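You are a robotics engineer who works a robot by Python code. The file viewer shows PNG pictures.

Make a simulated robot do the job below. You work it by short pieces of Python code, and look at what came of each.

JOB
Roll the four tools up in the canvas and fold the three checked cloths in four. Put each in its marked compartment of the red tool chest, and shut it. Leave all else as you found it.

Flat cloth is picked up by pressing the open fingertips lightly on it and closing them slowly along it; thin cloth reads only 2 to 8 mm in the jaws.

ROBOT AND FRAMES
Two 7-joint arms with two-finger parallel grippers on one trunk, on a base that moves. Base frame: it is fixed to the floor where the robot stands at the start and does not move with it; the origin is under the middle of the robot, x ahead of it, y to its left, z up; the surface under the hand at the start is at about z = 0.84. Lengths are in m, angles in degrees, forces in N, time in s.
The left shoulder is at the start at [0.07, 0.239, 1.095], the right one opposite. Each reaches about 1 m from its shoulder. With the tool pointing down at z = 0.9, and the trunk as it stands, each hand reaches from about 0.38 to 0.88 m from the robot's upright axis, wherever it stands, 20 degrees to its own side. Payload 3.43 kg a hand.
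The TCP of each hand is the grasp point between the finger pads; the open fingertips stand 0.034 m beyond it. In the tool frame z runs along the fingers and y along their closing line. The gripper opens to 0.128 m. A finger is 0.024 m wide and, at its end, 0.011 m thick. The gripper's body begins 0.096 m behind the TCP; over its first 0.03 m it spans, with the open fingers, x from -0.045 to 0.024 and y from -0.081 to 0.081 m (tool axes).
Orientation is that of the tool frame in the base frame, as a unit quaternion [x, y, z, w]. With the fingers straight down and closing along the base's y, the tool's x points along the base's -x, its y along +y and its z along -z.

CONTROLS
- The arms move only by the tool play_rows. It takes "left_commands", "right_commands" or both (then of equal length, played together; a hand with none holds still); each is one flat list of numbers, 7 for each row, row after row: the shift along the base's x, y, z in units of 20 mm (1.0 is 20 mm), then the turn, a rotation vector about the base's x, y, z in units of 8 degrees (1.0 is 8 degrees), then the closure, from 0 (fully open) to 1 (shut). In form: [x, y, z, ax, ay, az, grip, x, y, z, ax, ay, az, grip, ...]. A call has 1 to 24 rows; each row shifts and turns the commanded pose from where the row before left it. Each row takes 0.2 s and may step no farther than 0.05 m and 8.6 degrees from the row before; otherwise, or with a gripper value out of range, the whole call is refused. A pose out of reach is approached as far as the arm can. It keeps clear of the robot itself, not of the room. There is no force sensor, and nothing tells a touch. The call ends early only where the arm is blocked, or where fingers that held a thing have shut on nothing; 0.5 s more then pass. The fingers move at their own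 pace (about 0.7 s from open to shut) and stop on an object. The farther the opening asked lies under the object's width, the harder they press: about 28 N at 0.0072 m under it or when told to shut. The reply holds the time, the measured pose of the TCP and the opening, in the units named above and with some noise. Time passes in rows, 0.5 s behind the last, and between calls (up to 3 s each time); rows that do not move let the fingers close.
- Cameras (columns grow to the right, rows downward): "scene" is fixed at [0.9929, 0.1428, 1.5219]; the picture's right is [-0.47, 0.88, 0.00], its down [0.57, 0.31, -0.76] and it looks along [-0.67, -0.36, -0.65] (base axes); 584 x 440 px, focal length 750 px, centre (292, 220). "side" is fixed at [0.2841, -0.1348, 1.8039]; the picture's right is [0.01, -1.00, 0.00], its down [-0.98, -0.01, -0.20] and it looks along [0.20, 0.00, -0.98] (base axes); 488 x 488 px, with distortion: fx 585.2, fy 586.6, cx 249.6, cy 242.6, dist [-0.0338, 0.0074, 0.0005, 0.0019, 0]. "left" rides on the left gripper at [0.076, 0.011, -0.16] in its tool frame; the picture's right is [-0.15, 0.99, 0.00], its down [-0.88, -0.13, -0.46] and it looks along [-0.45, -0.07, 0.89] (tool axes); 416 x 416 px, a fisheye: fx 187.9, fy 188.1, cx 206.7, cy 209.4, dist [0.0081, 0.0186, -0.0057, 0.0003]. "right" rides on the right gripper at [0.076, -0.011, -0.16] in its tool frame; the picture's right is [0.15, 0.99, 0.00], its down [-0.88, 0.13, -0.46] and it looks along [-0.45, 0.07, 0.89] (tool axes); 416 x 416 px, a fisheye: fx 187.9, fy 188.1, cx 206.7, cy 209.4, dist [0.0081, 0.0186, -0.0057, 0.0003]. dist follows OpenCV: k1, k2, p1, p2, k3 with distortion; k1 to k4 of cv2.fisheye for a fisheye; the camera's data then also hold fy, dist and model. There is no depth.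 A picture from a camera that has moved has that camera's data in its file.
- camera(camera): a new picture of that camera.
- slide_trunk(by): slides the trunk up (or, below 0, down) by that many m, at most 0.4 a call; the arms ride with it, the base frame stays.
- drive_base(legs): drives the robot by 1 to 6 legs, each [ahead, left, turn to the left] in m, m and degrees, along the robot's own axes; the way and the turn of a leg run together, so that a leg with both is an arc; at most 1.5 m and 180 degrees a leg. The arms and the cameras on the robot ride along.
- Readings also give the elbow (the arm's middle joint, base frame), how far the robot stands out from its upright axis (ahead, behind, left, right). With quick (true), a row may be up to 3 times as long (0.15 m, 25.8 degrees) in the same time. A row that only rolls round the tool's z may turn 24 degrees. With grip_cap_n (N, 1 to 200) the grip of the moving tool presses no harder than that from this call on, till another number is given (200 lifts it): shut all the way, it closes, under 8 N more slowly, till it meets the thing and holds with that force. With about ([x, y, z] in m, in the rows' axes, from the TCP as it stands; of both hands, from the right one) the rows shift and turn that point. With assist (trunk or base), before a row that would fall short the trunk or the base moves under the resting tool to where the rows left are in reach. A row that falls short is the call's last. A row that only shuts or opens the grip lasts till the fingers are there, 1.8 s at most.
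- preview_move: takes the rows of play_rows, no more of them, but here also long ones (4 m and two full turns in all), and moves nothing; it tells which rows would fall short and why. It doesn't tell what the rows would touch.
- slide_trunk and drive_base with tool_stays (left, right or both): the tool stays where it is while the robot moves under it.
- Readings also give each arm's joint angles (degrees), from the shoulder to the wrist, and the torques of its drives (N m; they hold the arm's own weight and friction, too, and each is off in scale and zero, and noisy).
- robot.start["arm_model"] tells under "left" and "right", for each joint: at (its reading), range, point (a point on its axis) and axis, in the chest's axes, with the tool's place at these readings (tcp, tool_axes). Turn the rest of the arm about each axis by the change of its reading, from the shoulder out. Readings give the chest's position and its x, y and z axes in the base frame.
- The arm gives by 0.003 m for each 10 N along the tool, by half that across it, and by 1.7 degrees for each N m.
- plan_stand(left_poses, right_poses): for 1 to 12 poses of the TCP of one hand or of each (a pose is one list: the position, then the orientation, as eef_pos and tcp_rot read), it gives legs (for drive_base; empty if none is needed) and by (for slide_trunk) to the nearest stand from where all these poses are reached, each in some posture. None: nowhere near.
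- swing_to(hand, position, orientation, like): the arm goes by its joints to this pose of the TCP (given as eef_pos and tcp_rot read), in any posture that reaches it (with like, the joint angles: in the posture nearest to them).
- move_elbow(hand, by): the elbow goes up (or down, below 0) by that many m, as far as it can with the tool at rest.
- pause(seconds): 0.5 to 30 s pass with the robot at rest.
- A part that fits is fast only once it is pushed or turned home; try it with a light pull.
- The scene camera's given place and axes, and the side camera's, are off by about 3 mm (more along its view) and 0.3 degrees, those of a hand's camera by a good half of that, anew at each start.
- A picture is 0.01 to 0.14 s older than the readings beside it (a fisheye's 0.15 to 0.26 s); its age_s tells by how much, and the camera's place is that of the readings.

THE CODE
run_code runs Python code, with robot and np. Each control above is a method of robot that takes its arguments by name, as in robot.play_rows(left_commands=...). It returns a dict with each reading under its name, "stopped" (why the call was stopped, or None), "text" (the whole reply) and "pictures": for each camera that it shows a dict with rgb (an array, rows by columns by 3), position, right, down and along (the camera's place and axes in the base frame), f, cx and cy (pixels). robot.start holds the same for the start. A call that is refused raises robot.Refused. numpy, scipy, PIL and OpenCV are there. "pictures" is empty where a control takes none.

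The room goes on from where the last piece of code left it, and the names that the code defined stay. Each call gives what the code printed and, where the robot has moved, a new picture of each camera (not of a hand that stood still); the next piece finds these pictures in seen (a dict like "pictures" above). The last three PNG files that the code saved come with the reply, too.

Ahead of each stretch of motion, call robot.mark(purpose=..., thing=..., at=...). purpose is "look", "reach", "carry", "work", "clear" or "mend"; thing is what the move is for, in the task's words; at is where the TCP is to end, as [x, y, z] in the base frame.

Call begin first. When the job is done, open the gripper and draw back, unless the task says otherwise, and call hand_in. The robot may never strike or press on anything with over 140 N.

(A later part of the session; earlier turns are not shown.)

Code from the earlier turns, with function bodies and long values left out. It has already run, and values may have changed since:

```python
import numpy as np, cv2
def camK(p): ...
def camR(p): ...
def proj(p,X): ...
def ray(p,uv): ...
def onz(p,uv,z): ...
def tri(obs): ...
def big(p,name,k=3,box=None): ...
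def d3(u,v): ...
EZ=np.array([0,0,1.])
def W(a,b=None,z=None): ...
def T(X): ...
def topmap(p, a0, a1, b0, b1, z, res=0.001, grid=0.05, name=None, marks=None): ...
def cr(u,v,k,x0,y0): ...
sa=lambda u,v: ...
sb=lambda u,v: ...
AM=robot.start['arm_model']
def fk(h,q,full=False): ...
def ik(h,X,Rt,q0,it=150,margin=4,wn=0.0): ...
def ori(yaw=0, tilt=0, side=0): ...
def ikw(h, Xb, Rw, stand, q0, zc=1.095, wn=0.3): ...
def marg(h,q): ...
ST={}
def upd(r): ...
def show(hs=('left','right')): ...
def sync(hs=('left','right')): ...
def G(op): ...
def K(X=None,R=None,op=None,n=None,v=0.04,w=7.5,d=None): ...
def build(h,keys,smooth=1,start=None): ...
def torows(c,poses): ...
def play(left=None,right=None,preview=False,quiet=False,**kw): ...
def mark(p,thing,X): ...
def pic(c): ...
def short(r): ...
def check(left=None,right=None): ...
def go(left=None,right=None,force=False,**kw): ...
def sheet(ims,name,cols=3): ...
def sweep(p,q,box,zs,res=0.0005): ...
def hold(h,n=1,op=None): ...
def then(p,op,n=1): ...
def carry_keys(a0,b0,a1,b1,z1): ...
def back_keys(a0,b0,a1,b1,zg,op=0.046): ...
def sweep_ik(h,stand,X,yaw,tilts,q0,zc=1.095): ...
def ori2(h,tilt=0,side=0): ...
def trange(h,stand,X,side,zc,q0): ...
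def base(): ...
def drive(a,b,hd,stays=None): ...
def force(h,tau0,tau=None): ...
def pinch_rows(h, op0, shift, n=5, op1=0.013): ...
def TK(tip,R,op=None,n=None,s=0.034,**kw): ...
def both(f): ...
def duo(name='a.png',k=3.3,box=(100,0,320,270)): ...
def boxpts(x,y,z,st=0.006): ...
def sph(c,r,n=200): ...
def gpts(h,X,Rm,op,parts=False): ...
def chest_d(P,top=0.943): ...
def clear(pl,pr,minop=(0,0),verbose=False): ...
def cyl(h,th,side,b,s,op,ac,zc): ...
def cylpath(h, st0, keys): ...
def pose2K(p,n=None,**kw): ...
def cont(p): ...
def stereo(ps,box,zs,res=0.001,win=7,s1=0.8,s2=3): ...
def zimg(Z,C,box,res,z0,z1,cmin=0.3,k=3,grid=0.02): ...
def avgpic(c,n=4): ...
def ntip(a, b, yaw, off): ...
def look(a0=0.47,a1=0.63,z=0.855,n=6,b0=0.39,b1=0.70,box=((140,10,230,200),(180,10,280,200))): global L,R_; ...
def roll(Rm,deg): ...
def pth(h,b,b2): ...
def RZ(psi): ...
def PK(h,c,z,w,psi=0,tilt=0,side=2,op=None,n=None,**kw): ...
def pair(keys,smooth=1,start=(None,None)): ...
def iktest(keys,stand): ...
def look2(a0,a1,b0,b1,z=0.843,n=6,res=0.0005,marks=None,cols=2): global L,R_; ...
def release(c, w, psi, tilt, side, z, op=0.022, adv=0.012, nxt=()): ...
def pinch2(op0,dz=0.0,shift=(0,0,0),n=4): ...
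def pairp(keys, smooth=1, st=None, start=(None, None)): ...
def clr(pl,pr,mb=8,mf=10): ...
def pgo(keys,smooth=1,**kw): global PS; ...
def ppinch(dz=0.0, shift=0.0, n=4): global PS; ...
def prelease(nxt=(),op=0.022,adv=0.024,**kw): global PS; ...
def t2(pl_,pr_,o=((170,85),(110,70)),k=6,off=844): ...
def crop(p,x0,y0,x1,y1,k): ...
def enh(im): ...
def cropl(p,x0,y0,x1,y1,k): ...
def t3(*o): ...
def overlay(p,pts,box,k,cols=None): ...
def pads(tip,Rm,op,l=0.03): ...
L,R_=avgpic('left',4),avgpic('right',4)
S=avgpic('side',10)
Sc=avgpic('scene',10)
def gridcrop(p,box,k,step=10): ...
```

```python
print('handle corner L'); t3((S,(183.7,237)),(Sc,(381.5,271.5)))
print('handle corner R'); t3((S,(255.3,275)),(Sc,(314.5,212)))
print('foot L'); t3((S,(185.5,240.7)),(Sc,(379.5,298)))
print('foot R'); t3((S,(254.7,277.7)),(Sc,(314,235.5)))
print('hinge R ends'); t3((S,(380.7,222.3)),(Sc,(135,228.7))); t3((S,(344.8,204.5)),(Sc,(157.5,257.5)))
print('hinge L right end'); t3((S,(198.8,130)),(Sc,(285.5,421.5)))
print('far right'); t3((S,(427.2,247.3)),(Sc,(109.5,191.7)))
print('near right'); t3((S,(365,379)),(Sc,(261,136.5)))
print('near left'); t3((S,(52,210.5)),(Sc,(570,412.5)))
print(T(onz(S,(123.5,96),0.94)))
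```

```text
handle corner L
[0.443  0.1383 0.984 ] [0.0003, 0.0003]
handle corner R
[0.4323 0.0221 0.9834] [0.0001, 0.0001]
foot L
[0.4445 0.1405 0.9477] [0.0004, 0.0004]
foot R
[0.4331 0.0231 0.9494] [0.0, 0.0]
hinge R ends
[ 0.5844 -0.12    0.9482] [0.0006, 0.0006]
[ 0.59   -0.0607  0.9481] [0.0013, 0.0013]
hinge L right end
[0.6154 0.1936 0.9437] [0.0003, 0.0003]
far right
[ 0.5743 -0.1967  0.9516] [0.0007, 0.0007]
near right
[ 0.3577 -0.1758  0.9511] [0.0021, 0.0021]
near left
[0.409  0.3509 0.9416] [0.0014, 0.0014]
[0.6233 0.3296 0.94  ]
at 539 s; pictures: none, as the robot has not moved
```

```python
src='''
CA=-5.46; CC=np.array([0.4913,0.0768]); CU=np.array([np.cos(np.radians(CA)),np.sin(np.radians(CA)),0]); CV=np.array([-CU[1],CU[0],0])
CHS=dict(hu=0.1105,hz=0.942,top=0.945,th=0.0,bu=-0.0545,bv=-0.002,bh=0.036)
def C2B(u,v=None,z=None):
    p=np.array(u,float) if v is None else np.array([u,v,z],float)
    return np.r_[CC,0]+p[...,0:1]*CU+p[...,1:2]*CV+p[...,2:3]*EZ
def B2C(P):
    d=np.asarray(P,float)-np.r_[CC,0]; return np.stack([d@CU,d@CV,d[...,2]],-1)
def lidrot(p,th):
    p=np.array(p,float); t=np.radians(th); x=p[...,0]-CHS['hu']; z=p[...,2]-CHS['hz']
    return np.stack([CHS['hu']+x*np.cos(t)+z*np.sin(t),p[...,1],CHS['hz']-x*np.sin(t)+z*np.cos(t)],-1)
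def boxd(P,lo,hi): return np.linalg.norm(np.maximum(np.maximum(np.array(lo)-P,P-np.array(hi)),0),axis=-1)
def lid_d(P,th): return boxd(lidrot(B2C(P),-th),(-0.108,-0.265,CHS['top']-0.006),(0.108,0.265,CHS['top']))
def bar(th): return C2B(lidrot([CHS['bu'],CHS['bv'],CHS['top']+CHS['bh']],th))
def armd(h,poses,ths,stand=None,q0=None):
    # per row: hand-lid, forearm-lid clearance (mm) and ik error
    stand=base() if stand is None else stand; q=ST[h]['q'] if q0 is None else q0; out=[]
    for (X,Rm,g),th in zip(poses,ths):
        q,e,el=ikw(h,T(X),Rm,stand,q,wn=0.0); wr=T(X-0.236*Rm[:,2]); seg=el+(wr-el)*np.linspace(0,1,30)[:,None]
        f,b=gpts(h,X,Rm,max(0.011,0.128*(1-g)),True)
        out.append([th,lid_d(f,th).min()*1e3,lid_d(b,th).min()*1e3,(lid_d(seg,th).min()-0.06)*1e3,e*1e3,*el*1e3,*q])
    return np.array(out)
'''
open('lib2.py','w').write(src); exec(src)
print(bar(0),bar(100))
def lidK(th,n=1,op=None,d=0.013,side=-35,off=(0,0,0)):
    tilt=np.interp(th,[0,90,110],[15,-8,-17]); Rm=RZ(CA)@ori2('right',tilt,side)
    return TK(bar(th)+d*T(Rm[:,2])+np.array(off),Rm,op,n)
k0=lidK(0,3,0.036); kpre=lidK(0,5,0.036,d=-0.04)
pr=build('right',[TK((0.52,0.42,1.03),ori2('right',16,-12),0.036,10),dict(kpre,n=7)])
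pr2=build('right',[k0],start=cont(pr)); ths=list(range(7,106,7))
pr3=build('right',[lidK(t,1,0) for t in ths],smooth=0,start=cont(pr2))
np.set_printoptions(linewidth=200,suppress=True)
print(armd('right',pr+pr2+pr3,[0]*len(pr+pr2)+ths).round(0)[::2].astype(int))
print(check(None,pr+pr2+pr3)); clear(None,pr)
```

```text
[0.4369 0.08   0.981 ] [0.6679 0.0579 1.0977]
[[   0  384  352  242    0  423  366 1250  116   33 -110  115  -89   55   -9]
 [   0  331  305  252    0  387  327 1267  121   39 -112  119  -86   61  -13]
 [   0  269  263  260    0  349  291 1277  126   45 -114  121  -83   69  -17]
 [   0  199  233  266    0  308  258 1279  131   51 -116  123  -81   77  -22]
 [   0  136  210  271    0  268  229 1273  137   57 -118  124  -81   86  -27]
 [   0   89  198  270    0  228  201 1255  141   64 -121  124  -84   94  -33]
 [   0   67  171  250    0  183  172 1212  145   73 -125  125  -92  103  -41]
 [   0   60  159  227    0  143  152 1161  149   82 -127  123 -103  111  -51]
 [   0   55  149  206   24  114  144 1116  158   89 -137  117 -117  111  -65]
 [   0   47  139  205    0   85  143 1126   53   94  -35  118 -118  109  -65]
 [   0   19  110  183    0   75  144 1134   50   96  -39  115 -119  101  -65]
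 [   7   14   97  163    0   94  143 1120   51   93  -36  112 -120  106  -70]
 [  21   13   86  156    0  113  156 1200    0  103   10  105 -111  101  -69]
 [  35   12   74  145    0  146  180 1260  -12  113   16   97 -103   96  -72]
 [  49   12   63  132    0  190  208 1295  -21  120   20   86  -97   94  -78]
 [  63   13   52  118    0  242  238 1311  -31  127   24   74  -91   93  -84]
 [  77   15   42  103    0  301  271 1308  -41  133   27   59  -87   92  -93]
 [  91   15   34   85    0  369  313 1278  -53  140   29   39  -82   93 -104]
 [ 105   13   28   71   35  386  316 1253  -59  140   39   36  -90   96 -107]]
PREVIEW: right hand would fall short: row 9, 19 (row 9: joint 1, 3, 6 at its end (1 is at the shoulder); short by 0.044 m and 4.0 degrees; the last pose is in reach with the trunk moved by 0.1 m; with assist the robot looks for a place from which the rows are in reach)
False
rows 18 min mm [finger-finger, body, ltip, rtip, lbody, rbody, chest] [234. 183.  82.  87. 176. 183.  55.] at [ 0  0  0  0  0  0 17]
at 539 s; pictures: scene, side
```

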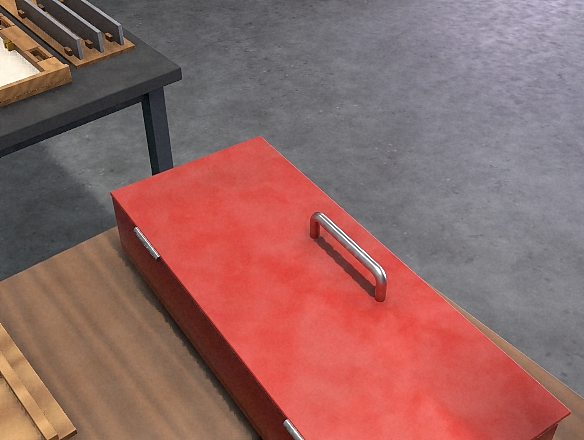

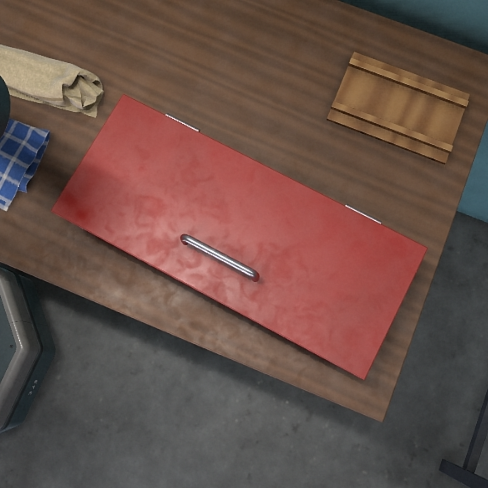

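```python
def asym(c,z,w,psi,sl,sr,op,n,tilt=0):
    out=[]
    for h,sd in (('left',sl),('right',sr)):
        dz=0.012*(np.sin(np.radians(sd))-np.sin(np.radians(20)))
        out.append(PK(h,c,z+dz,w,psi,tilt,sd,op,n))
    return out
for sl,sr in ((20,20),(14,26),(10,30)):
    ks=[asym((0.66,0.905),0.92,0.085,-45,20,20,0.05,6,10),asym((0.708,0.908),0.876,0.042,-93,sl,sr,0.059,7),asym((0.708,0.908),0.8437,0.042,-93,sl,sr,0.059,3)]
    pl=build('left',[k[0] for k in ks]); pr=build('right',[k[1] for k in ks]); clear(pl,pr); print(sl,sr,check(pl,pr))
print(AM['right']['range'])
for stand in ((0.012,0.62,0),(0.012,0.55,0),(0.012,0.45,0),(-0.02,0.40,0)):
    q=np.array([116,32,-110,116,-91,53,-7.]); print(stand)
    ps=[]; ths=[0,20,40,60,80,95,105]
    for t in ths:
        k=lidK(t,side=-25); ps.append((W(k['X']),k['R'],1.0))
    print(armd('right',ps,ths,stand,q).round(0).astype(int))
```

```text
rows 17 min mm [finger-finger, body, ltip, rtip, lbody, rbody, chest] [ 61.  17.  -0.  -0. 110. 110. 363.] at [13 13 16 16 16 16  0]
PREVIEW: left hand would fall short: row 14 (row 14: the arm is stretched; short by 0.006 m and 2.0 degrees; no clear posture reaches the last pose from here; it does with the base 0.1 m ahead and 0.0 to the left; it does with the tool turned by [-6.0, -14.0, 0.0] degrees about the base axes; with assist the robot looks for a place from which the rows are in reach)
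20 20 False
rows 17 min mm [finger-finger, body, ltip, rtip, lbody, rbody, chest] [ 62.  16.  -0.  -0. 118. 102. 363.] at [15 14 16 16 16 16  0]
14 26 True
rows 17 min mm [finger-finger, body, ltip, rtip, lbody, rbody, chest] [ 62.  16.  -0.  -0. 122.  96. 363.] at [13 13 16 16 16 16  0]
10 30 True
[[-66.0, 170.0], [-23.0, 147.0], [-147.0, 147.0], [2.0, 144.0], [-164.0, 164.0], [-115.0, 115.0], [-172.0, 172.0]]
(0.012, 0.62, 0)
[[   0   15  117  197    0  145  -38 1160  146   81 -131  132 -101  108  -38]
 [  20   13  100  174    0  172  -22 1209  148   73 -129  122  -93  110  -44]
 [  40   12   84  152    0  209    5 1256  146   65 -128  108  -88  110  -51]
 [  60   13   68  132    0  258   42 1288  141   56 -128   92  -85  109  -61]
 [  80   16   54  115    0  318   89 1299  134   46 -128   74  -83  109  -72]
 [  95   15   46  101    0  371  135 1289  126   39 -129   57  -82  110  -82]
 [ 105   13   42   89    0  416  181 1268  120   31 -131   40  -81  111  -93]]
(0.012, 0.55, 0)
[[   0   15  117  201    0  193  -83 1221  144   70 -132  137  -94  103  -23]
 [  20   13  100  184    0  208  -64 1258  147   65 -129  127  -86  105  -31]
 [  40   12   84  161    0  236  -37 1291  145   58 -128  113  -81  107  -41]
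 [  60   13   68  138    0  278   -1 1312  141   50 -128   97  -79  108  -51]
 [  80   16   54  119    0  331   43 1316  134   42 -128   79  -78  109  -63]
 [  95   15   46  105    0  378   85 1303  128   35 -128   63  -77  110  -73]
 [ 105   13   42   95    0  415  129 1290  123   28 -134   49  -73  110  -82]]
(0.012, 0.45, 0)
[[   0   15  117  201   21  309 -130 1217  119   57 -102  136  -85  111   -6]
 [  20   13  100  183    0  297 -121 1258  128   55 -106  130  -79  111  -13]
 [  40   12   84  160    0  303  -96 1294  133   50 -112  116  -75  111  -25]
 [  60   13   68  138    0  325  -61 1317  134   43 -117  100  -73  111  -38]
 [  80   16   54  120    0  361  -17 1324  131   36 -121   83  -73  111  -51]
 [  95   15   46  108    0  396   27 1317  127   29 -126   68  -71  111  -61]
 [ 105   13   42  100    0  424   70 1306  124   23 -133   55  -66  111  -71]]
(-0.02, 0.4, 0)
[[   0   15  117  201    0  289 -106 1327  137   42 -126  136  -83   91    0]
 [  20   13  100  186    0  278 -101 1344  140   41 -125  125  -74   95  -13]
 [  40   12   84  170    0  288  -83 1352  139   38 -124  111  -70  100  -26]
 [  60   13   68  148    0  317  -53 1351  136   34 -124   94  -68  104  -38]
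 [  80   16   54  123    0  357  -11 1335  130   27 -124   76  -69  108  -51]
 [  95   15   46  107    0  393   35 1315  125   21 -128   58  -67  111  -63]
 [ 105   13   42   97    0  420   92 1296  121   12 -141   42  -58  111  -76]]
at 539 s; pictures: scene, side
```

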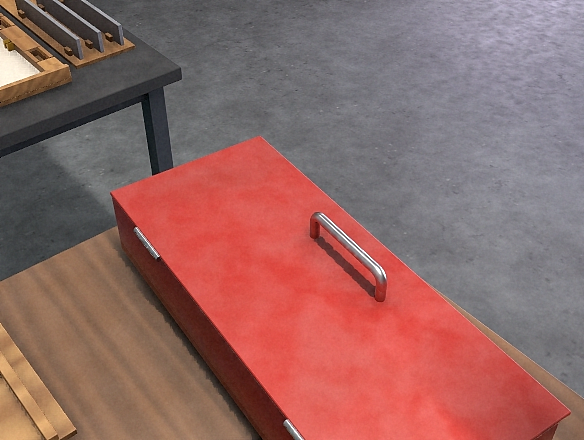

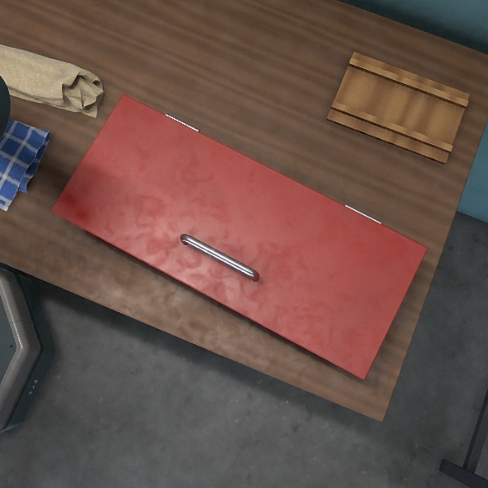

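```python
def lidK(th,n=1,op=None,d=0.013,side=-35,off=(0,0,0),t0=15):
    tilt=np.interp(th,[0,90,110],[t0,-8,-17]); Rm=RZ(CA)@ori2('right',tilt,side)
    return TK(bar(th)+d*T(Rm[:,2])+np.array(off),Rm,op,n)
for s0,s1,t0 in ((0,-30,15),(-10,-30,15),(-20,-30,15),(-25,-25,15),(-30,-30,30),(-20,-35,30),(0,-35,0),(-20,-35,0)):
    pr=build('right',[TK((0.52,0.42,1.03),ori2('right',16,5),0.036,10),lidK(0,7,0.036,d=-0.04,side=s0,t0=t0),lidK(0,3,0.036,side=s0,t0=t0)])
    ths=list(range(7,99,7))
    pr3=build('right',[lidK(t,1,0,side=s0+(s1-s0)*min(1,t/90),t0=t0) for t in ths],smooth=0,start=cont(pr))
    print(s0,s1,t0,check(None,pr+pr3))
```

```text
PREVIEW: right hand would fall short: row 18 (row 18: the arm is stretched; short by 0.007 m and 1.0 degrees; the last pose is in reach with the trunk moved by 0.05 m; with assist the robot looks for a place from which the rows are in reach)
0 -30 15 False
PREVIEW: right hand would fall short: row 18 (row 18: the arm is stretched; short by 0.007 m and 1.0 degrees; the last pose is in reach with the trunk moved by 0.05 m; with assist the robot looks for a place from which the rows are in reach)
-10 -30 15 False
PREVIEW: right hand would fall short: row 18 (row 18: the arm is stretched; short by 0.008 m and 1.0 degrees; the last pose is in reach with the trunk moved by 0.05 m; with assist the robot looks for a place from which the rows are in reach)
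-20 -30 15 False
PREVIEW: right hand would fall short: row 18 (row 18: the arm is stretched; short by 0.02 m and 3.0 degrees; the last pose is in reach with the trunk moved by 0.1 m; with assist the robot looks for a place from which the rows are in reach)
-25 -25 15 False
PREVIEW: right hand would fall short: row 18 (row 18: the arm is stretched; short by 0.008 m and 1.0 degrees; the last pose is in reach with the trunk moved by 0.05 m; with assist the robot looks for a place from which the rows are in reach)
-30 -30 30 False
-20 -35 30 True
0 -35 0 True
-20 -35 0 True
at 539 s; pictures: scene, side
```

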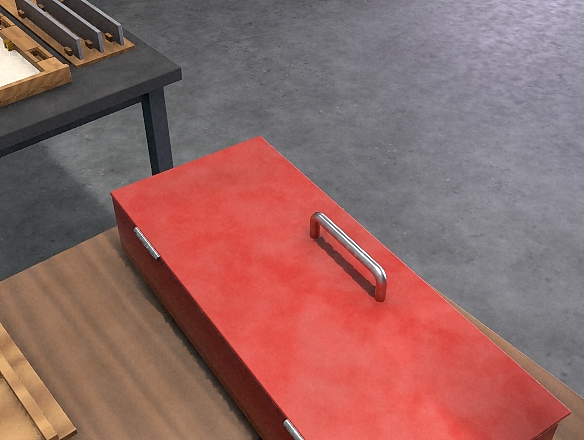

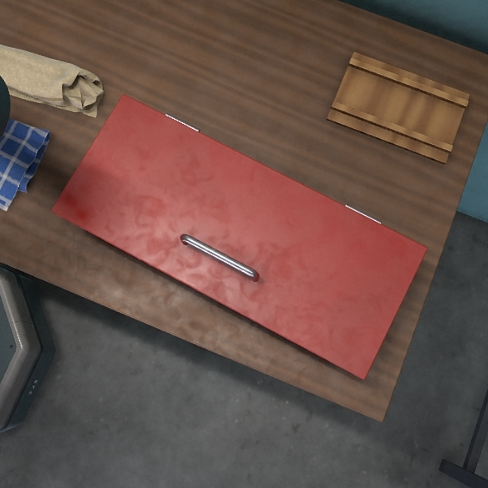

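```python
def lidK(th,n=1,op=None,d=0.013,side=-35,off=(0,0,0),t0=28,dv=0.018):
    tilt=np.interp(th,[0,90,110],[t0,-5,-15]); Rm=RZ(CA)@ori2('right',tilt,side)
    return TK(bar(th)+dv*CV+d*T(Rm[:,2])+np.array(off),Rm,op,n)
for s0,s1,t0 in ((-38,-38,30),(-35,-40,28),(-30,-42,25),(-25,-42,25)):
    pr=build('right',[TK((0.52,0.42,1.03),ori2('right',20,0),0.036,10),lidK(0,7,0.036,d=-0.04,side=s0,t0=t0),lidK(0,3,0.036,side=s0,t0=t0)])
    ths=list(range(5,111,7))
    pr3=build('right',[lidK(t,1,0,side=s0+(s1-s0)*min(1,t/100),t0=t0) for t in ths]+[lidK(110,4,0.025,d=-0.05,side=s1,off=(0,0,0.03))],smooth=0,start=cont(pr))
    print(s0,s1,t0,check(None,pr+pr3))
    print(armd('right',pr+pr3,[0]*len(pr)+ths+[110]*4)[:,:5].min(0).round(0))
```

```text
PREVIEW: right hand would fall short: row 19, 20, 21 (row 19: the arm is stretched; short by 0.017 m and 2.0 degrees; the last pose is in reach with the trunk moved by 0.15 m; with assist the robot looks for a place from which the rows are in reach)
-38 -38 30 False
[ 0.  4. 20. 49.  0.]
PREVIEW: right hand would fall short: row 19, 20, 21 (row 19: the arm is stretched; short by 0.012 m and 2.0 degrees; the last pose is in reach with the trunk moved by 0.15 m; with assist the robot looks for a place from which the rows are in reach)
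-35 -40 28 False
[ 0.  3. 16. 43.  0.]
PREVIEW: right hand would fall short: row 19, 20, 21 (row 19: the arm is stretched; short by 0.008 m and 1.0 degrees; the last pose is in reach with the trunk moved by 0.1 m; with assist the robot looks for a place from which the rows are in reach)
-30 -42 25 False
[ 0.  2. 11. 41.  0.]
PREVIEW: right hand would fall short: row 19, 20, 21 (row 19: the arm is stretched; short by 0.008 m and 1.0 degrees; the last pose is in reach with the trunk moved by 0.1 m; with assist the robot looks for a place from which the rows are in reach)
-25 -42 25 False
[ 0.  2. 11. 41.  0.]
at 539 s; pictures: scene, side
```

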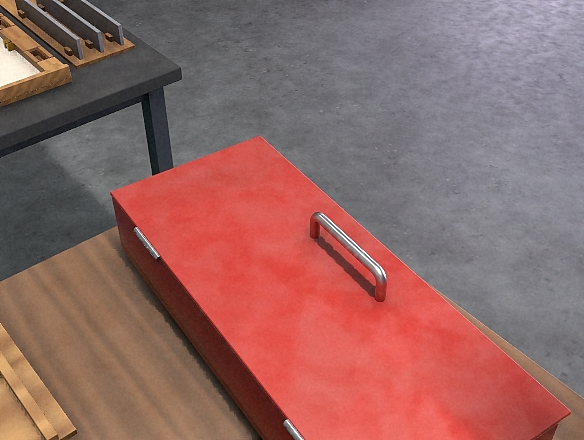

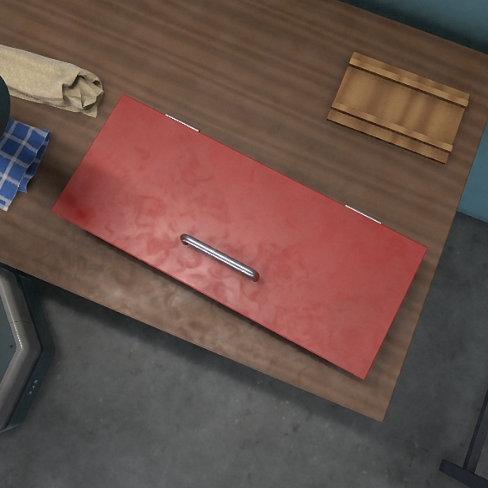

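```python
def shifted(p,stand):
    a0,b0,_=base(); d=W(a0-stand[0],b0-stand[1],0); return [(X+d,Rm,g) for X,Rm,g in p]
for stand in ((0.03,0.72),(0.03,0.67),(0.03,0.62)):
    print(stand)
    for s0,t0 in ((-25,20),(-30,25)):
        pr=build('right',[TK((0.52,0.42,1.03),ori2('right',20,0),0.036,10),lidK(0,7,0.036,d=-0.04,side=s0,t0=t0,dv=0.01),lidK(0,3,0.036,side=s0,t0=t0,dv=0.01)])
        ths=list(range(5,111,7))
        pr3=build('right',[lidK(t,1,0,side=s0,t0=t0,dv=0.01) for t in ths]+[lidK(110,4,0.025,d=-0.05,side=s0,off=(0,0,0.03))],smooth=0,start=cont(pr))
        print(s0,t0,check(None,shifted(pr+pr3,stand)))
    for sl,sr in ((20,20),(14,26)):
        ks=[asym((0.66,0.905),0.92,0.085,-45,20,20,0.05,6,10),asym((0.708,0.908),0.876,0.042,-93,sl,sr,0.059,7),asym((0.708,0.908),0.8437,0.042,-93,sl,sr,0.059,3)]
        pl=build('left',[k[0] for k in ks]); pr=build('right',[k[1] for k in ks]); print(sl,sr,check(shifted(pl,stand),shifted(pr,stand)))
```

```text
(0.03, 0.72)
PREVIEW: right hand would fall short: row 19, 20, 21 (row 19: joint 2 at its end (1 is at the shoulder); short by 0.007 m and 1.0 degrees; the last pose is in reach with the trunk moved by 0.1 m; with assist the robot looks for a place from which the rows are in reach)
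-25 20 False
PREVIEW: right hand would fall short: row 20, 21 (row 20: joint 1, 2, 6 at its end (1 is at the shoulder); short by 0.031 m and 1.0 degrees; the last pose is in reach with the trunk moved by 0.05 m; with assist the robot looks for a place from which the rows are in reach)
-30 25 False
20 20 True
14 26 True
(0.03, 0.67)
PREVIEW: right hand would fall short: row 9, 21 (row 9: joint 1, 6 at its end (1 is at the shoulder); short by 0.011 m and 1.0 degrees; the last pose is in reach with the trunk moved by 0.05 m; with assist the robot looks for a place from which the rows are in reach)
-25 20 False
PREVIEW: right hand would fall short: row 9, 10 (row 9: joint 1, 4, 6 at its end (1 is at the shoulder); short by 0.013 m and 1.0 degrees; another posture of the arm reaches the last pose; with assist the robot looks for a place from which the rows are in reach)
-30 25 False
20 20 True
14 26 True
(0.03, 0.62)
-25 20 True
PREVIEW: right hand would fall short: row 8, 9, 10 (row 8: joint 4 at its end (1 is at the shoulder); short by 0.022 m and 2.0 degrees; another posture of the arm reaches the last pose; with assist the robot looks for a place from which the rows are in reach)
-30 25 False
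PREVIEW: right hand would fall short: row 14, 15, 16, 17 (row 14: joint 2 at its end (1 is at the shoulder); short by 0.006 m and 2.0 degrees; no clear posture reaches the last pose from here; it does with the base 0.1 m ahead and 0.0 to the left; it does with the tool turned by [-13.0, -27.0, 0.0] degrees about the base axes; with assist the robot looks for a place from which the rows are in reach)
20 20 False
14 26 True
at 539 s; pictures: scene, side
```

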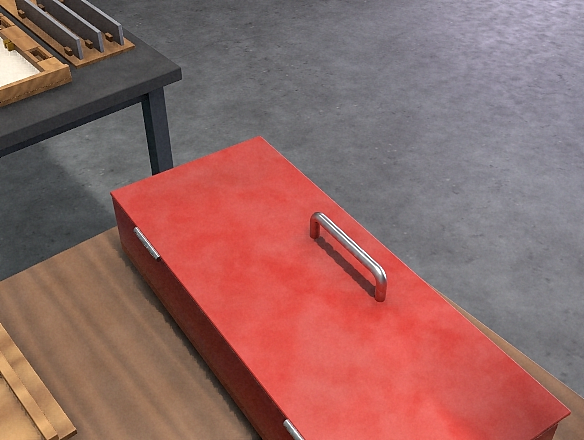

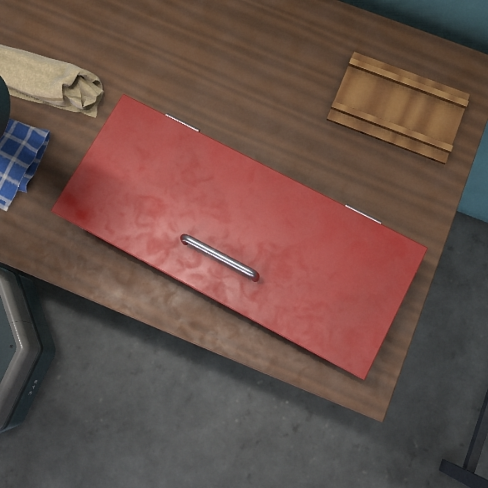

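```python
import io,contextlib,time
def qcheck(pl,pr):
    f=io.StringIO()
    with contextlib.redirect_stdout(f): ok=check(pl,pr)
    t=f.getvalue(); return 'OK' if ok else t[t.find('short:')+7:][:70]
t0_=time.time()
for stand in ((0.025,0.70),(0.025,0.65)):
  for s0,s1 in ((-10,-10),(-15,-15),(-20,-20),(-10,-25),(-15,-32)):
    for t0 in (5,18):
        pr=build('right',[TK((0.52,0.42,1.03),ori2('right',15,5),0.036,10),lidK(0,7,0.036,d=-0.04,side=s0,t0=t0,dv=0.01),lidK(0,3,0.036,side=s0,t0=t0,dv=0.01)])
        ths=list(range(5,111,7))
        pr3=build('right',[lidK(t,1,0,side=s0+(s1-s0)*min(1,t/100),t0=t0,dv=0.01) for t in ths]+[lidK(110,4,0.025,d=-0.05,side=s1,off=(0,0,0.015))],smooth=0,start=cont(pr))
        print(stand,s0,s1,t0,qcheck(None,shifted(pr+pr3,stand)))
print(time.time()-t0_)
```

```text
(0.025, 0.7) -10 -10 5 row 19, 20, 21 (row 19: joint 6 at its end (1 is at the shoulder); sho
(0.025, 0.7) -10 -10 18 row 19, 20, 21 (row 19: joint 6 at its end (1 is at the shoulder); sho
(0.025, 0.7) -15 -15 5 row 19, 20, 21 (row 19: joint 6 at its end (1 is at the shoulder); sho
(0.025, 0.7) -15 -15 18 row 19, 20, 21 (row 19: joint 6 at its end (1 is at the shoulder); sho
(0.025, 0.7) -20 -20 5 row 19, 20, 21 (row 19: the arm is stretched; short by 0.007 m and 1.0
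(0.025, 0.7) -20 -20 18 row 19, 20, 21 (row 19: the arm is stretched; short by 0.007 m and 1.0
(0.025, 0.7) -10 -25 5 row 20, 21 (row 20: the arm is stretched; short by 0.027 m and 0.0 deg
(0.025, 0.7) -10 -25 18 row 20, 21 (row 20: the arm is stretched; short by 0.027 m and 0.0 deg
(0.025, 0.7) -15 -32 5 OK
(0.025, 0.7) -15 -32 18 OK
(0.025, 0.65) -10 -10 5 row 19, 20, 21 (row 19: joint 3, 6 at its end (1 is at the shoulder); 
(0.025, 0.65) -10 -10 18 row 19, 20, 21 (row 19: joint 3, 6 at its end (1 is at the shoulder); 
(0.025, 0.65) -15 -15 5 row 20, 21 (row 20: joint 6 at its end (1 is at the shoulder); short b
(0.025, 0.65) -15 -15 18 row 20, 21 (row 20: joint 6 at its end (1 is at the shoulder); short b
(0.025, 0.65) -20 -20 5 row 20, 21 (row 20: joint 3, 6 at its end (1 is at the shoulder); shor
(0.025, 0.65) -20 -20 18 row 20, 21 (row 20: joint 3, 6 at its end (1 is at the shoulder); shor
(0.025, 0.65) -10 -25 5 OK
(0.025, 0.65) -10 -25 18 OK
(0.025, 0.65) -15 -32 5 OK
(0.025, 0.65) -15 -32 18 OK
2.836580991744995
at 539 s; pictures: scene, side
```

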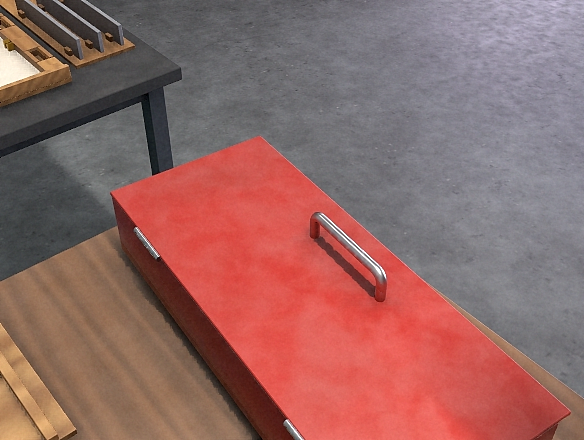

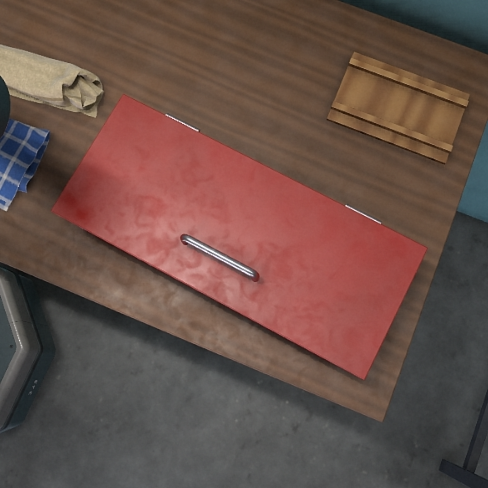

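```python
mark('reach','lid of the red tool chest',bar(0)+np.array([0,0.02,0.06]))
drive(0.025,0.67,0)
S0,S1,T0=-15,-30,18
pr=build('right',[TK((0.53,0.40,1.02),ori2('right',18,3),0.036,7),lidK(0,7,0.036,d=-0.035,side=S0,t0=T0,dv=0.008)])
pr2=build('right',[lidK(0,3,0.036,side=S0,t0=T0,dv=0.008)],start=cont(pr))
ths=list(range(5,111,7))
pr3=build('right',[lidK(t,1,0,side=S0+(S1-S0)*min(1,t/100),t0=T0,dv=0.008) for t in ths],smooth=0,start=cont(pr2))
print(qcheck(None,pr+pr2+pr3)); clr(None,pr); go(None,pr)
R_=avgpic('right',8)
P=[np.array([bar(0)+CV*s for s in (-0.058,0.058)]),C2B(np.array([[u,v,0.945] for u,v in ((-.108,-.265),(-.108,0),(-.108,.1),(.108,.1),(.108,0),(.108,-.265))]))]
sheet([overlay(R_,P,(60,20,360,280),4)],'a.png',1)
```

```text
t 540.8 stopped None base [0.024  0.6736] -0.4 zc 1.095
left [0.6325 0.8885 0.9666] z [ 0.322 -0.346 -0.881] y [-0.938  0.013 -0.347] op 0.03 q [ 122.   52. -120.  116.  -81.   51.  -34.] tau [21.4 -5.8  9.7 -2.1 -0.1 -0.8 -0.2] el [0.35 1.23 1.23]
right [0.6258 0.6274 0.9674] z [ 0.331  0.334 -0.883] y [ 0.939 -0.02   0.344] op 0.0298 q [ 116.   32. -110.  116.  -91.   53.   -7.] tau [23.3 -2.5  9.2 -2.7 -0.1 -0.2  0. ] el [0.44 0.23 1.25]
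OK
rows 15 min mm [finger-finger, body, ltip, rtip, lbody, rbody, chest] [233. 182.  84.  91. 177. 186.  58.] at [ 0  0  0  0  0  0 14]
t 545.2 stopped None base [0.0239 0.6737] -0.4 zc 1.0951
right [0.4198 0.1079 1.0443] z [ 0.274 -0.285 -0.918] y [ 0.947 -0.088  0.31 ] op 0.0359 q [ 144.   92. -110.  128.  -95.  113.  -52.] tau [  6.3 -18.    7.6  -1.4  -0.2  -0.    0. ] el [0.11 0.01 1.1 ]
  err right [ 1.   0.2 -0.1] mm [ 0.  -0.1  0.2]
at 545 s; pictures: scene, right, left, side, a.png
```

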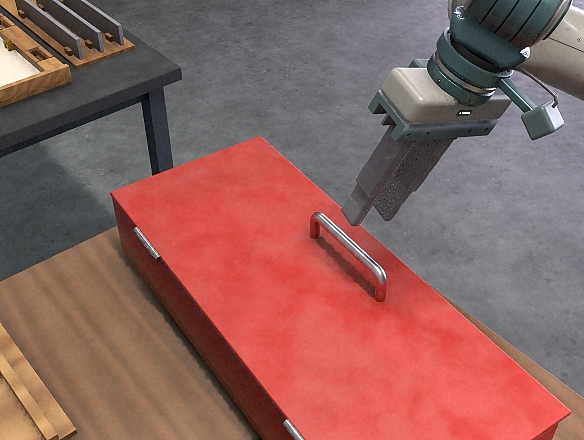

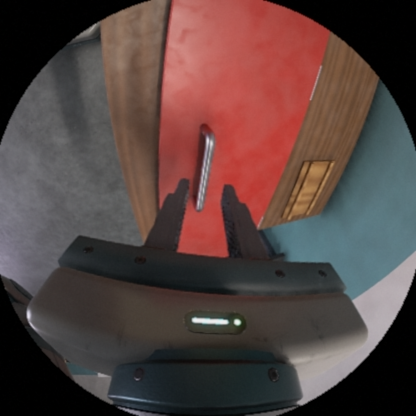

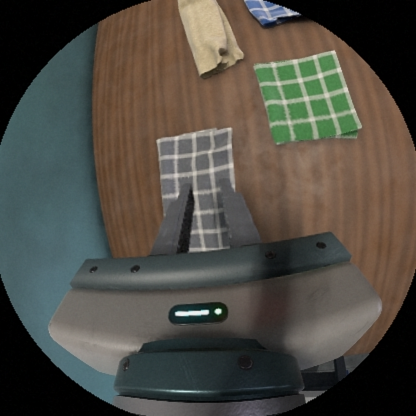

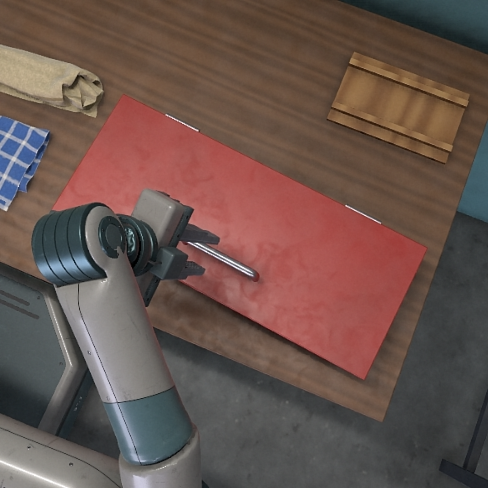

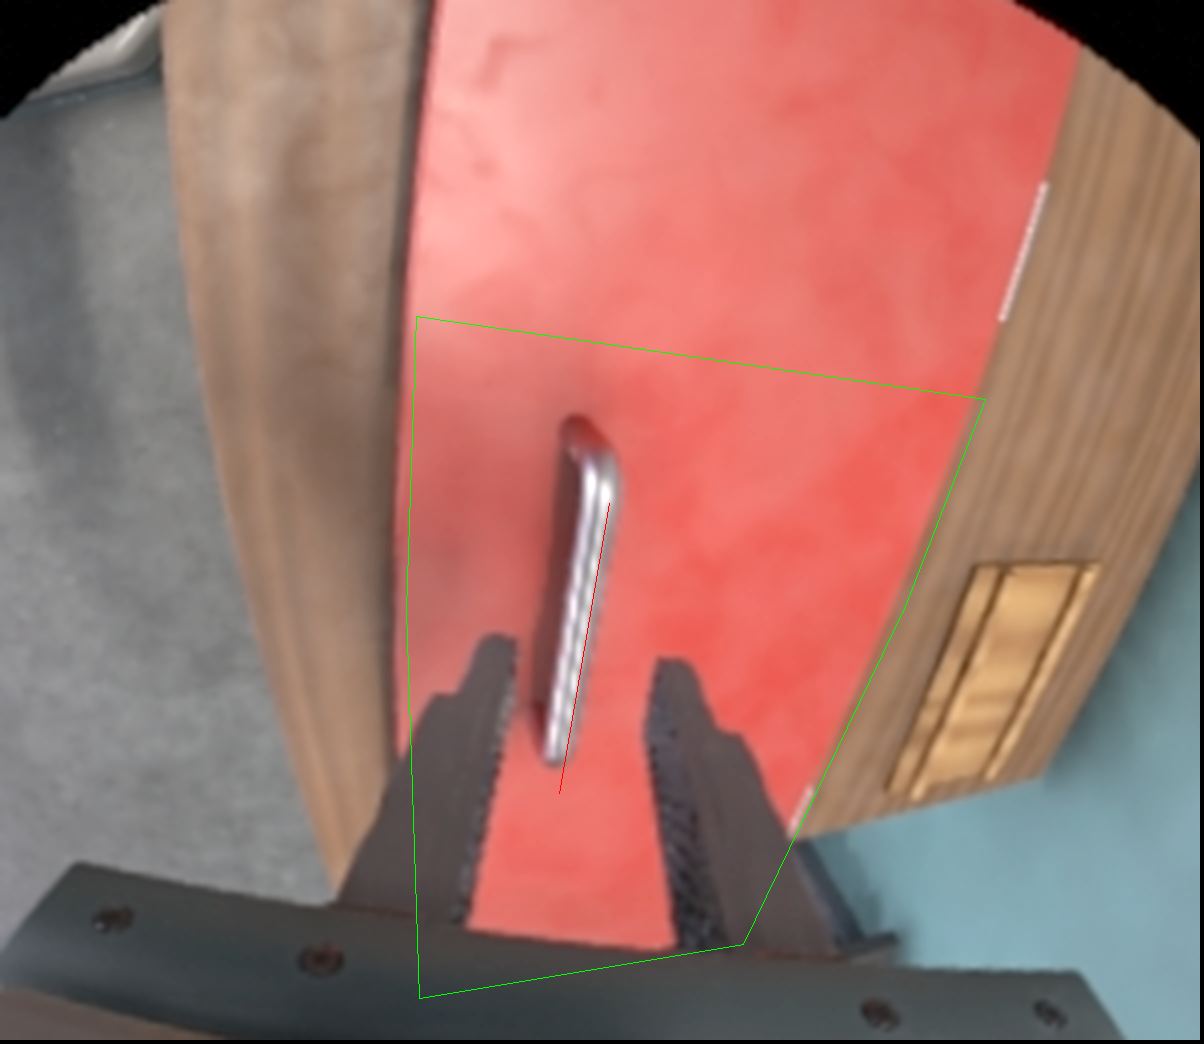

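```python
S=avgpic('side',6); Sc=avgpic('scene',6)
s=ST['right']; x,y,z=T(s['R'].T); tip=T(s['X'])+0.034*z
def ends(tip,Rm,op):
    x,y,z=T(Rm.T); return [np.array([tip+sg*(op/2+t)*y+u*0.012*x for u,t in ((1,0),(-1,0),(-1,0.011),(1,0.011))]) for sg in (1,-1)]
P=ends(tip,s['R'],s['op'])
sheet([overlay(Sc,P,(320,170,420,250),7),overlay(S,P,(165,210,245,290),7)],'a.png',2)
# handle corners and feet from three cameras
for nm,o in (('cornerL',[(S,(183.7,237)),(Sc,(381.5,271.5)),(R_,(60+604/4,20+468/4))]),('cornerR',[(S,(255.3,275)),(Sc,(314.5,212)),(R_,(60+554/4,20+766/4))]),('footL',[(S,(185.5,240.7)),(Sc,(379.5,298)),(R_,(60+575/4,20+428/4))])):
    print(nm); t3(*o); t3(o[0],o[2]); t3(o[1],o[2])
```

```text
cornerL
[0.4425 0.1411 0.98  ] [0.0026, 0.0044, 0.0062]
[0.446  0.1416 0.9652] [0.0002, 0.0002]
[0.442  0.1432 0.9821] [0.0051, 0.0051]
cornerR
[0.4318 0.0233 0.977 ] [0.0016, 0.0055, 0.006]
[0.4337 0.0228 0.9682] [0.0007, 0.0007]
[0.4311 0.0242 0.9775] [0.0056, 0.0056]
footL
[0.4437 0.1426 0.9445] [0.0024, 0.0032, 0.0048]
[0.4466 0.143  0.9314] [0.0007, 0.0007]
[0.4431 0.1441 0.946 ] [0.0038, 0.0038]
at 545 s; pictures: a.png
```

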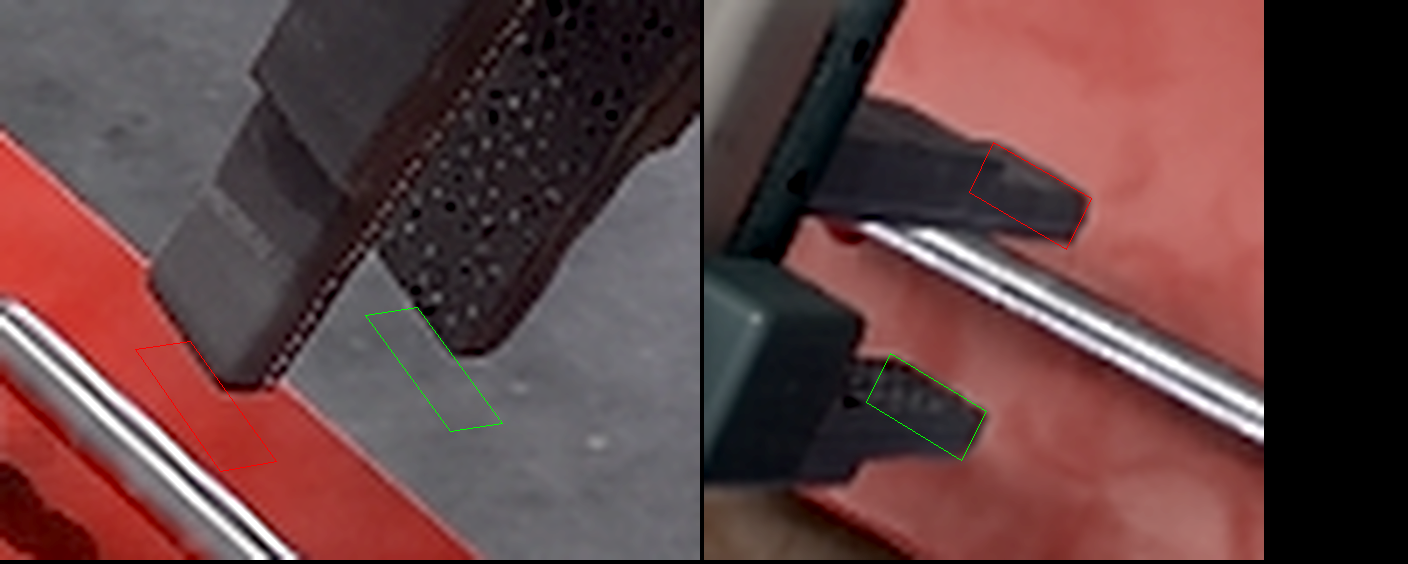

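```python
def fixsc(p): return dict(p,cx=p['cx']+0.8,cy=p['cy']-10.3)
Sc2=fixsc(Sc)
sheet([overlay(Sc2,P,(320,170,420,250),7)],'a.png',1)
pts={'hL':((183.7,237),(381.5,271.5)),'hR':((255.3,275),(314.5,212)),'fL':((185.5,240.7),(379.5,298)),'fR':((254.7,277.7),(314,235.5)),'h1':((380.7,222.3),(135,228.7)),'h2':((344.8,204.5),(157.5,257.5)),'h3':((198.8,130),(285.5,421.5)),'FR':((427.2,247.3),(109.5,191.7)),'NR':((365,379),(261,136.5)),'NL':((52,210.5),(570,412.5))}
for k,(u1,u2) in pts.items(): print(k,end=' '); t3((S,u1),(Sc2,u2))
print('hinge via hand cam'); t3((S,(198.8,130)),(R_,(60+1003/4,20+321/4))); t3((S,(165,113.5)),(R_,(60+1046/4,20+183/4)))
print(T(onz(S,(123.5,96),0.932)))
```

```text
hL [0.4449 0.1405 0.972 ] [0.0002, 0.0002]
hR [0.4341 0.0229 0.9698] [0.0001, 0.0001]
fL [0.4465 0.1428 0.9351] [0.0004, 0.0004]
fR [0.4349 0.0239 0.935 ] [0.0002, 0.0002]
h1 [ 0.5882 -0.1211  0.9338] [0.0003, 0.0003]
h2 [ 0.5937 -0.0608  0.9346] [0.0005, 0.0005]
h3 [0.6188 0.1962 0.9337] [0.0002, 0.0002]
FR [ 0.578  -0.1992  0.9361] [0.0005, 0.0005]
NR [ 0.3583 -0.1788  0.933 ] [0.0028, 0.0028]
NL [0.4105 0.3548 0.9312] [0.0008, 0.0008]
hinge via hand cam
[0.6191 0.1968 0.9335] [0.0006, 0.0006]
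[0.6232 0.2575 0.9354] [0.0004, 0.0004]
[0.6261 0.3328 0.932 ]
at 545 s; pictures: a.png
```

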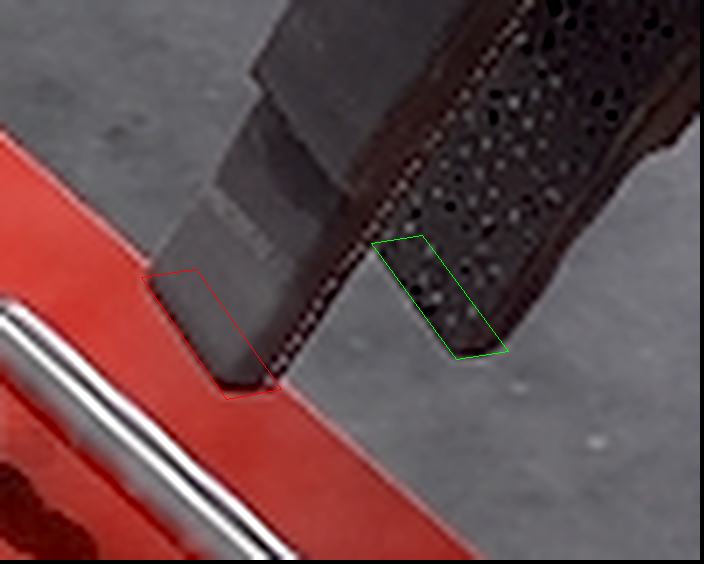

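```python
CC=np.array([0.4934,0.0775]); CA=-5.5; CU=np.array([np.cos(np.radians(CA)),np.sin(np.radians(CA)),0]); CV=np.array([-CU[1],CU[0],0])
CHS.update(hu=0.112,hz=0.932,top=0.935,bu=-0.0548,bv=0.0,bh=0.0355)
def lid_d(P,th): return boxd(lidrot(B2C(P),-th),(-0.110,-0.268,CHS['top']-0.005),(0.110,0.268,CHS['top']))
print(bar(0))
def LK(t,n=1,op=0,**kw): return lidK(t,n,op,side=S0+(S1-S0)*min(1,t/100),t0=T0,dv=0.008,**dict(dict(d=0.015),**kw))
pr=build('right',[LK(0,3,0.036)]); pr=then(then(then(pr,0.02),0),0)
ths=list(range(5,111,7)); pr3=build('right',[LK(t) for t in ths],smooth=0,start=cont(pr))
print(qcheck(None,pr+pr3)); print(armd('right',pr+pr3,[0]*len(pr)+ths)[:,:5].min(0).round(0))
mark('reach','lid of the red tool chest',T(pr[-1][0])); go(None,pr)
pr=build('right',[LK(t) for t in (1.5,4,8,13)],smooth=0)
mark('work','lid of the red tool chest',T(W(LK(100)['X']))); go(None,pr)
```

```text
[0.4389 0.0828 0.9705]
OK
[ 0.  8. 29. 76.  0.]
t 547.5 stopped None base [0.0239 0.6737] -0.4 zc 1.0942
right [0.435  0.096  0.9874] z [ 0.268 -0.284 -0.921] y [ 0.948 -0.094  0.305] op 0.0118 q [ 143.   95. -118.  128. -102.  107.  -54.] tau [  7.7 -19.    9.6  -1.1  -1.   -0.4  -0.1] el [0.1  0.01 1.08]
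  err right [ 0.6 -0.2 -0.6] mm [ 0.2  0.2 -0.1]
t 548.8 stopped None base [0.0239 0.6736] -0.5 zc 1.0942
right [0.4482 0.0952 1.0224] z [ 0.208 -0.309 -0.928] y [ 0.964 -0.097  0.248] op 0.0118 q [ 142.   89. -116.  124.  -98.  110.  -53.] tau [ 10.1 -19.9  11.   -1.6  -1.2  -0.9  -0.1] el [0.13 0.01 1.12]
  err right [-0.3 -0.2 -2.2] mm [ 0.3  0.3 -0.2]
at 549 s; pictures: scene, right, side
```

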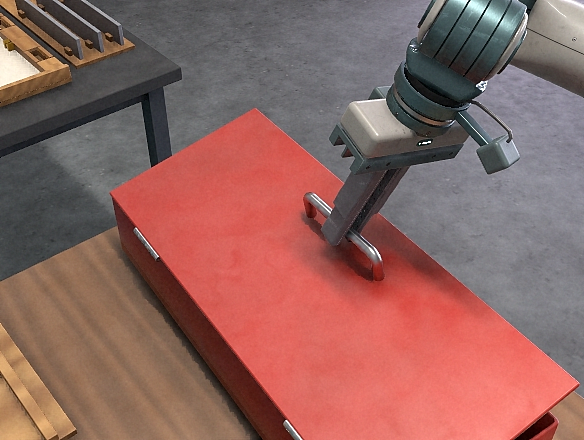

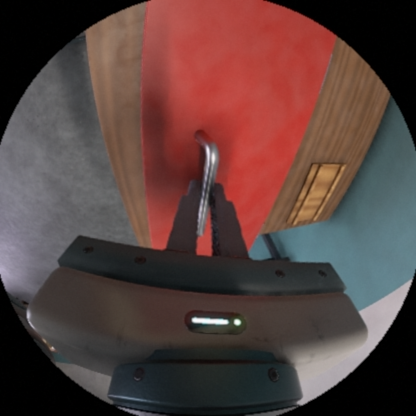

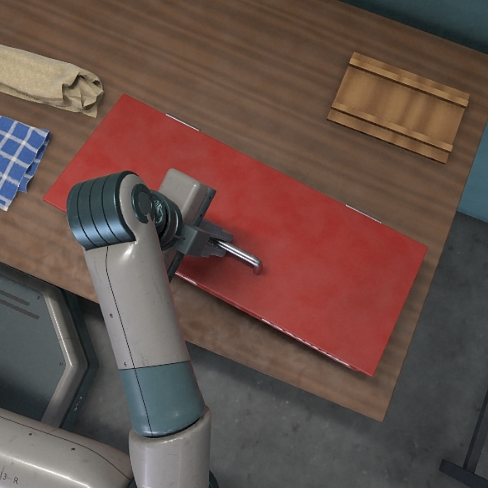

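```python
pr=build('right',[LK(t) for t in (18,25,32,39,46,53,60,67,74,80,85,89,92,94)],smooth=0)
go(None,pr)
R_=avgpic('right',4); S=avgpic('side',6); Sc=fixsc(avgpic('scene',4))
def lidpoly(th): return C2B(lidrot(np.array([[u,v,0.935] for u,v in ((-.11,-.2675),(-.11,.2675),(.11,.2675),(.11,-.2675))]),th))
sheet([overlay(S,[lidpoly(94),bar(94)],(20,40,470,400),2),overlay(Sc,[lidpoly(94),bar(94)],(0,0,584,440),1.5)],'a.png',2)
```

```text
t 552.1 stopped None base [0.0239 0.6736] -0.4 zc 1.0958
right [0.6592 0.0789 1.1121] z [-0.16  -0.474 -0.866] y [ 0.987 -0.102 -0.127] op 0.0118 q [ 126.   46. -123.   65.  -93.  110.  -79.] tau [ 22.5 -11.6   8.1  -2.    0.1  -0.4  -0.2] el [0.36 0.15 1.27]
  err right [ 0.8 -0.1 -0.1] mm [-0.   0.3 -0.4]
at 552 s; pictures: scene, right, side, a.png
```

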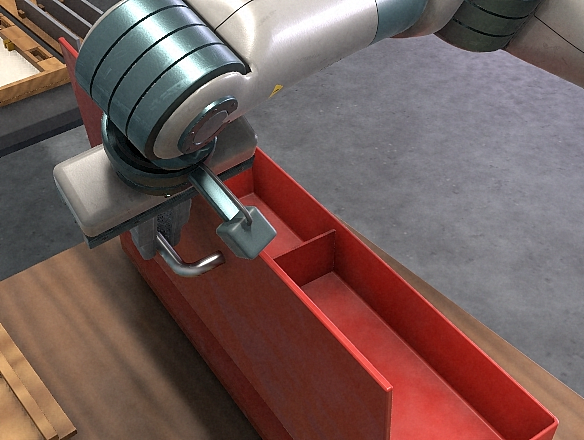

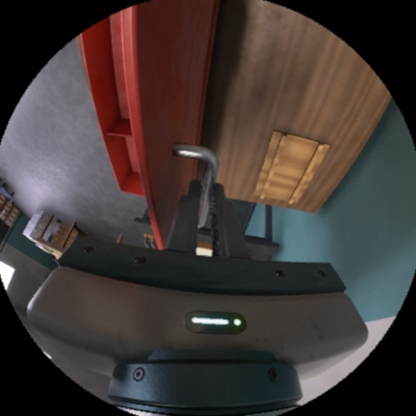

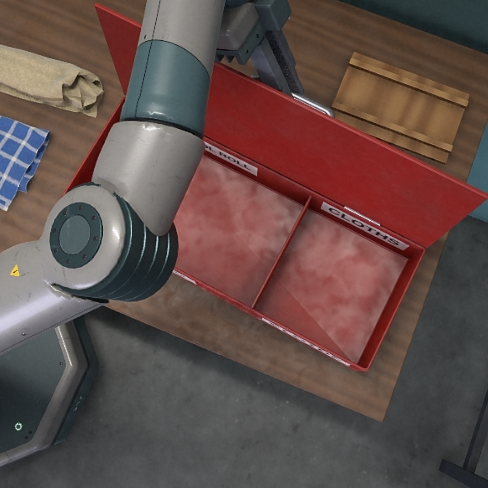

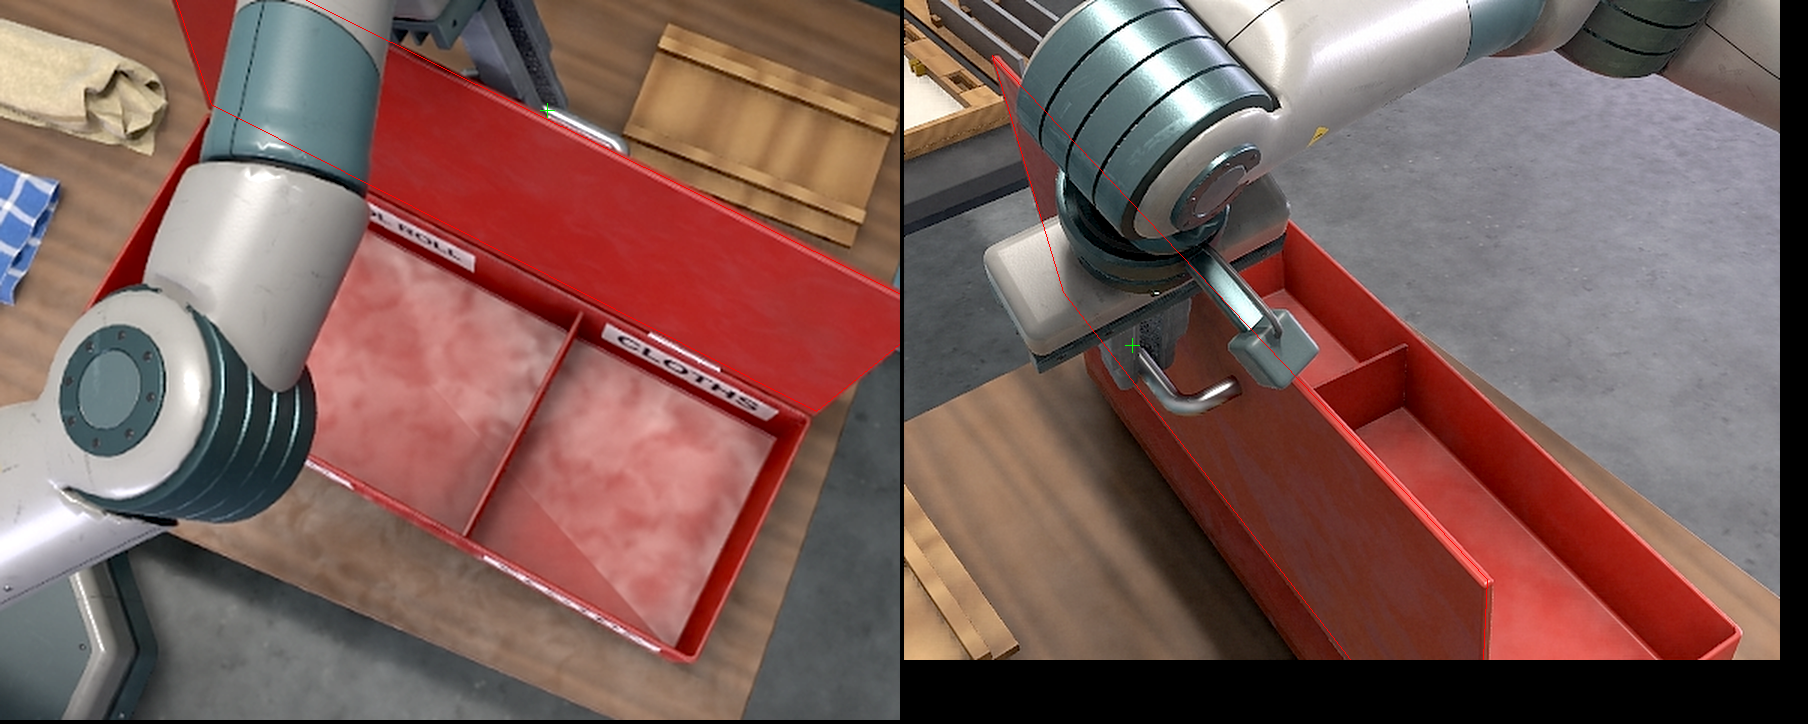

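```python
def lidangle(Sc,show=True):
    # left front corner of the lid in the scene picture
    return None
pr=build('right',[LK(t,1,0.023) for t in (95,96.5,98,99)],smooth=0)
go(None,pr)
R_=avgpic('right',4); Sc=fixsc(avgpic('scene',4))
sheet([overlay(Sc,[lidpoly(97),lidpoly(100),lidpoly(103)],(280,260,440,440),4),cropl(R_,150,120,270,260,5)],'a.png',2)
```

```text
t 553.4 stopped None base [0.024  0.6737] -0.4 zc 1.0958
right [0.6742 0.0786 1.1068] z [-0.188 -0.482 -0.856] y [ 0.982 -0.098 -0.161] op 0.0228 q [ 124.   43. -123.   59.  -93.  110.  -83.] tau [24.4 -8.5  6.8 -2.6 -0.4  0.2  0. ] el [0.38 0.16 1.27]
  err right [ 1.1  0.8 -0.2] mm [-0.  -0.2 -0.2]
at 553 s; pictures: scene, right, side, a.png
```

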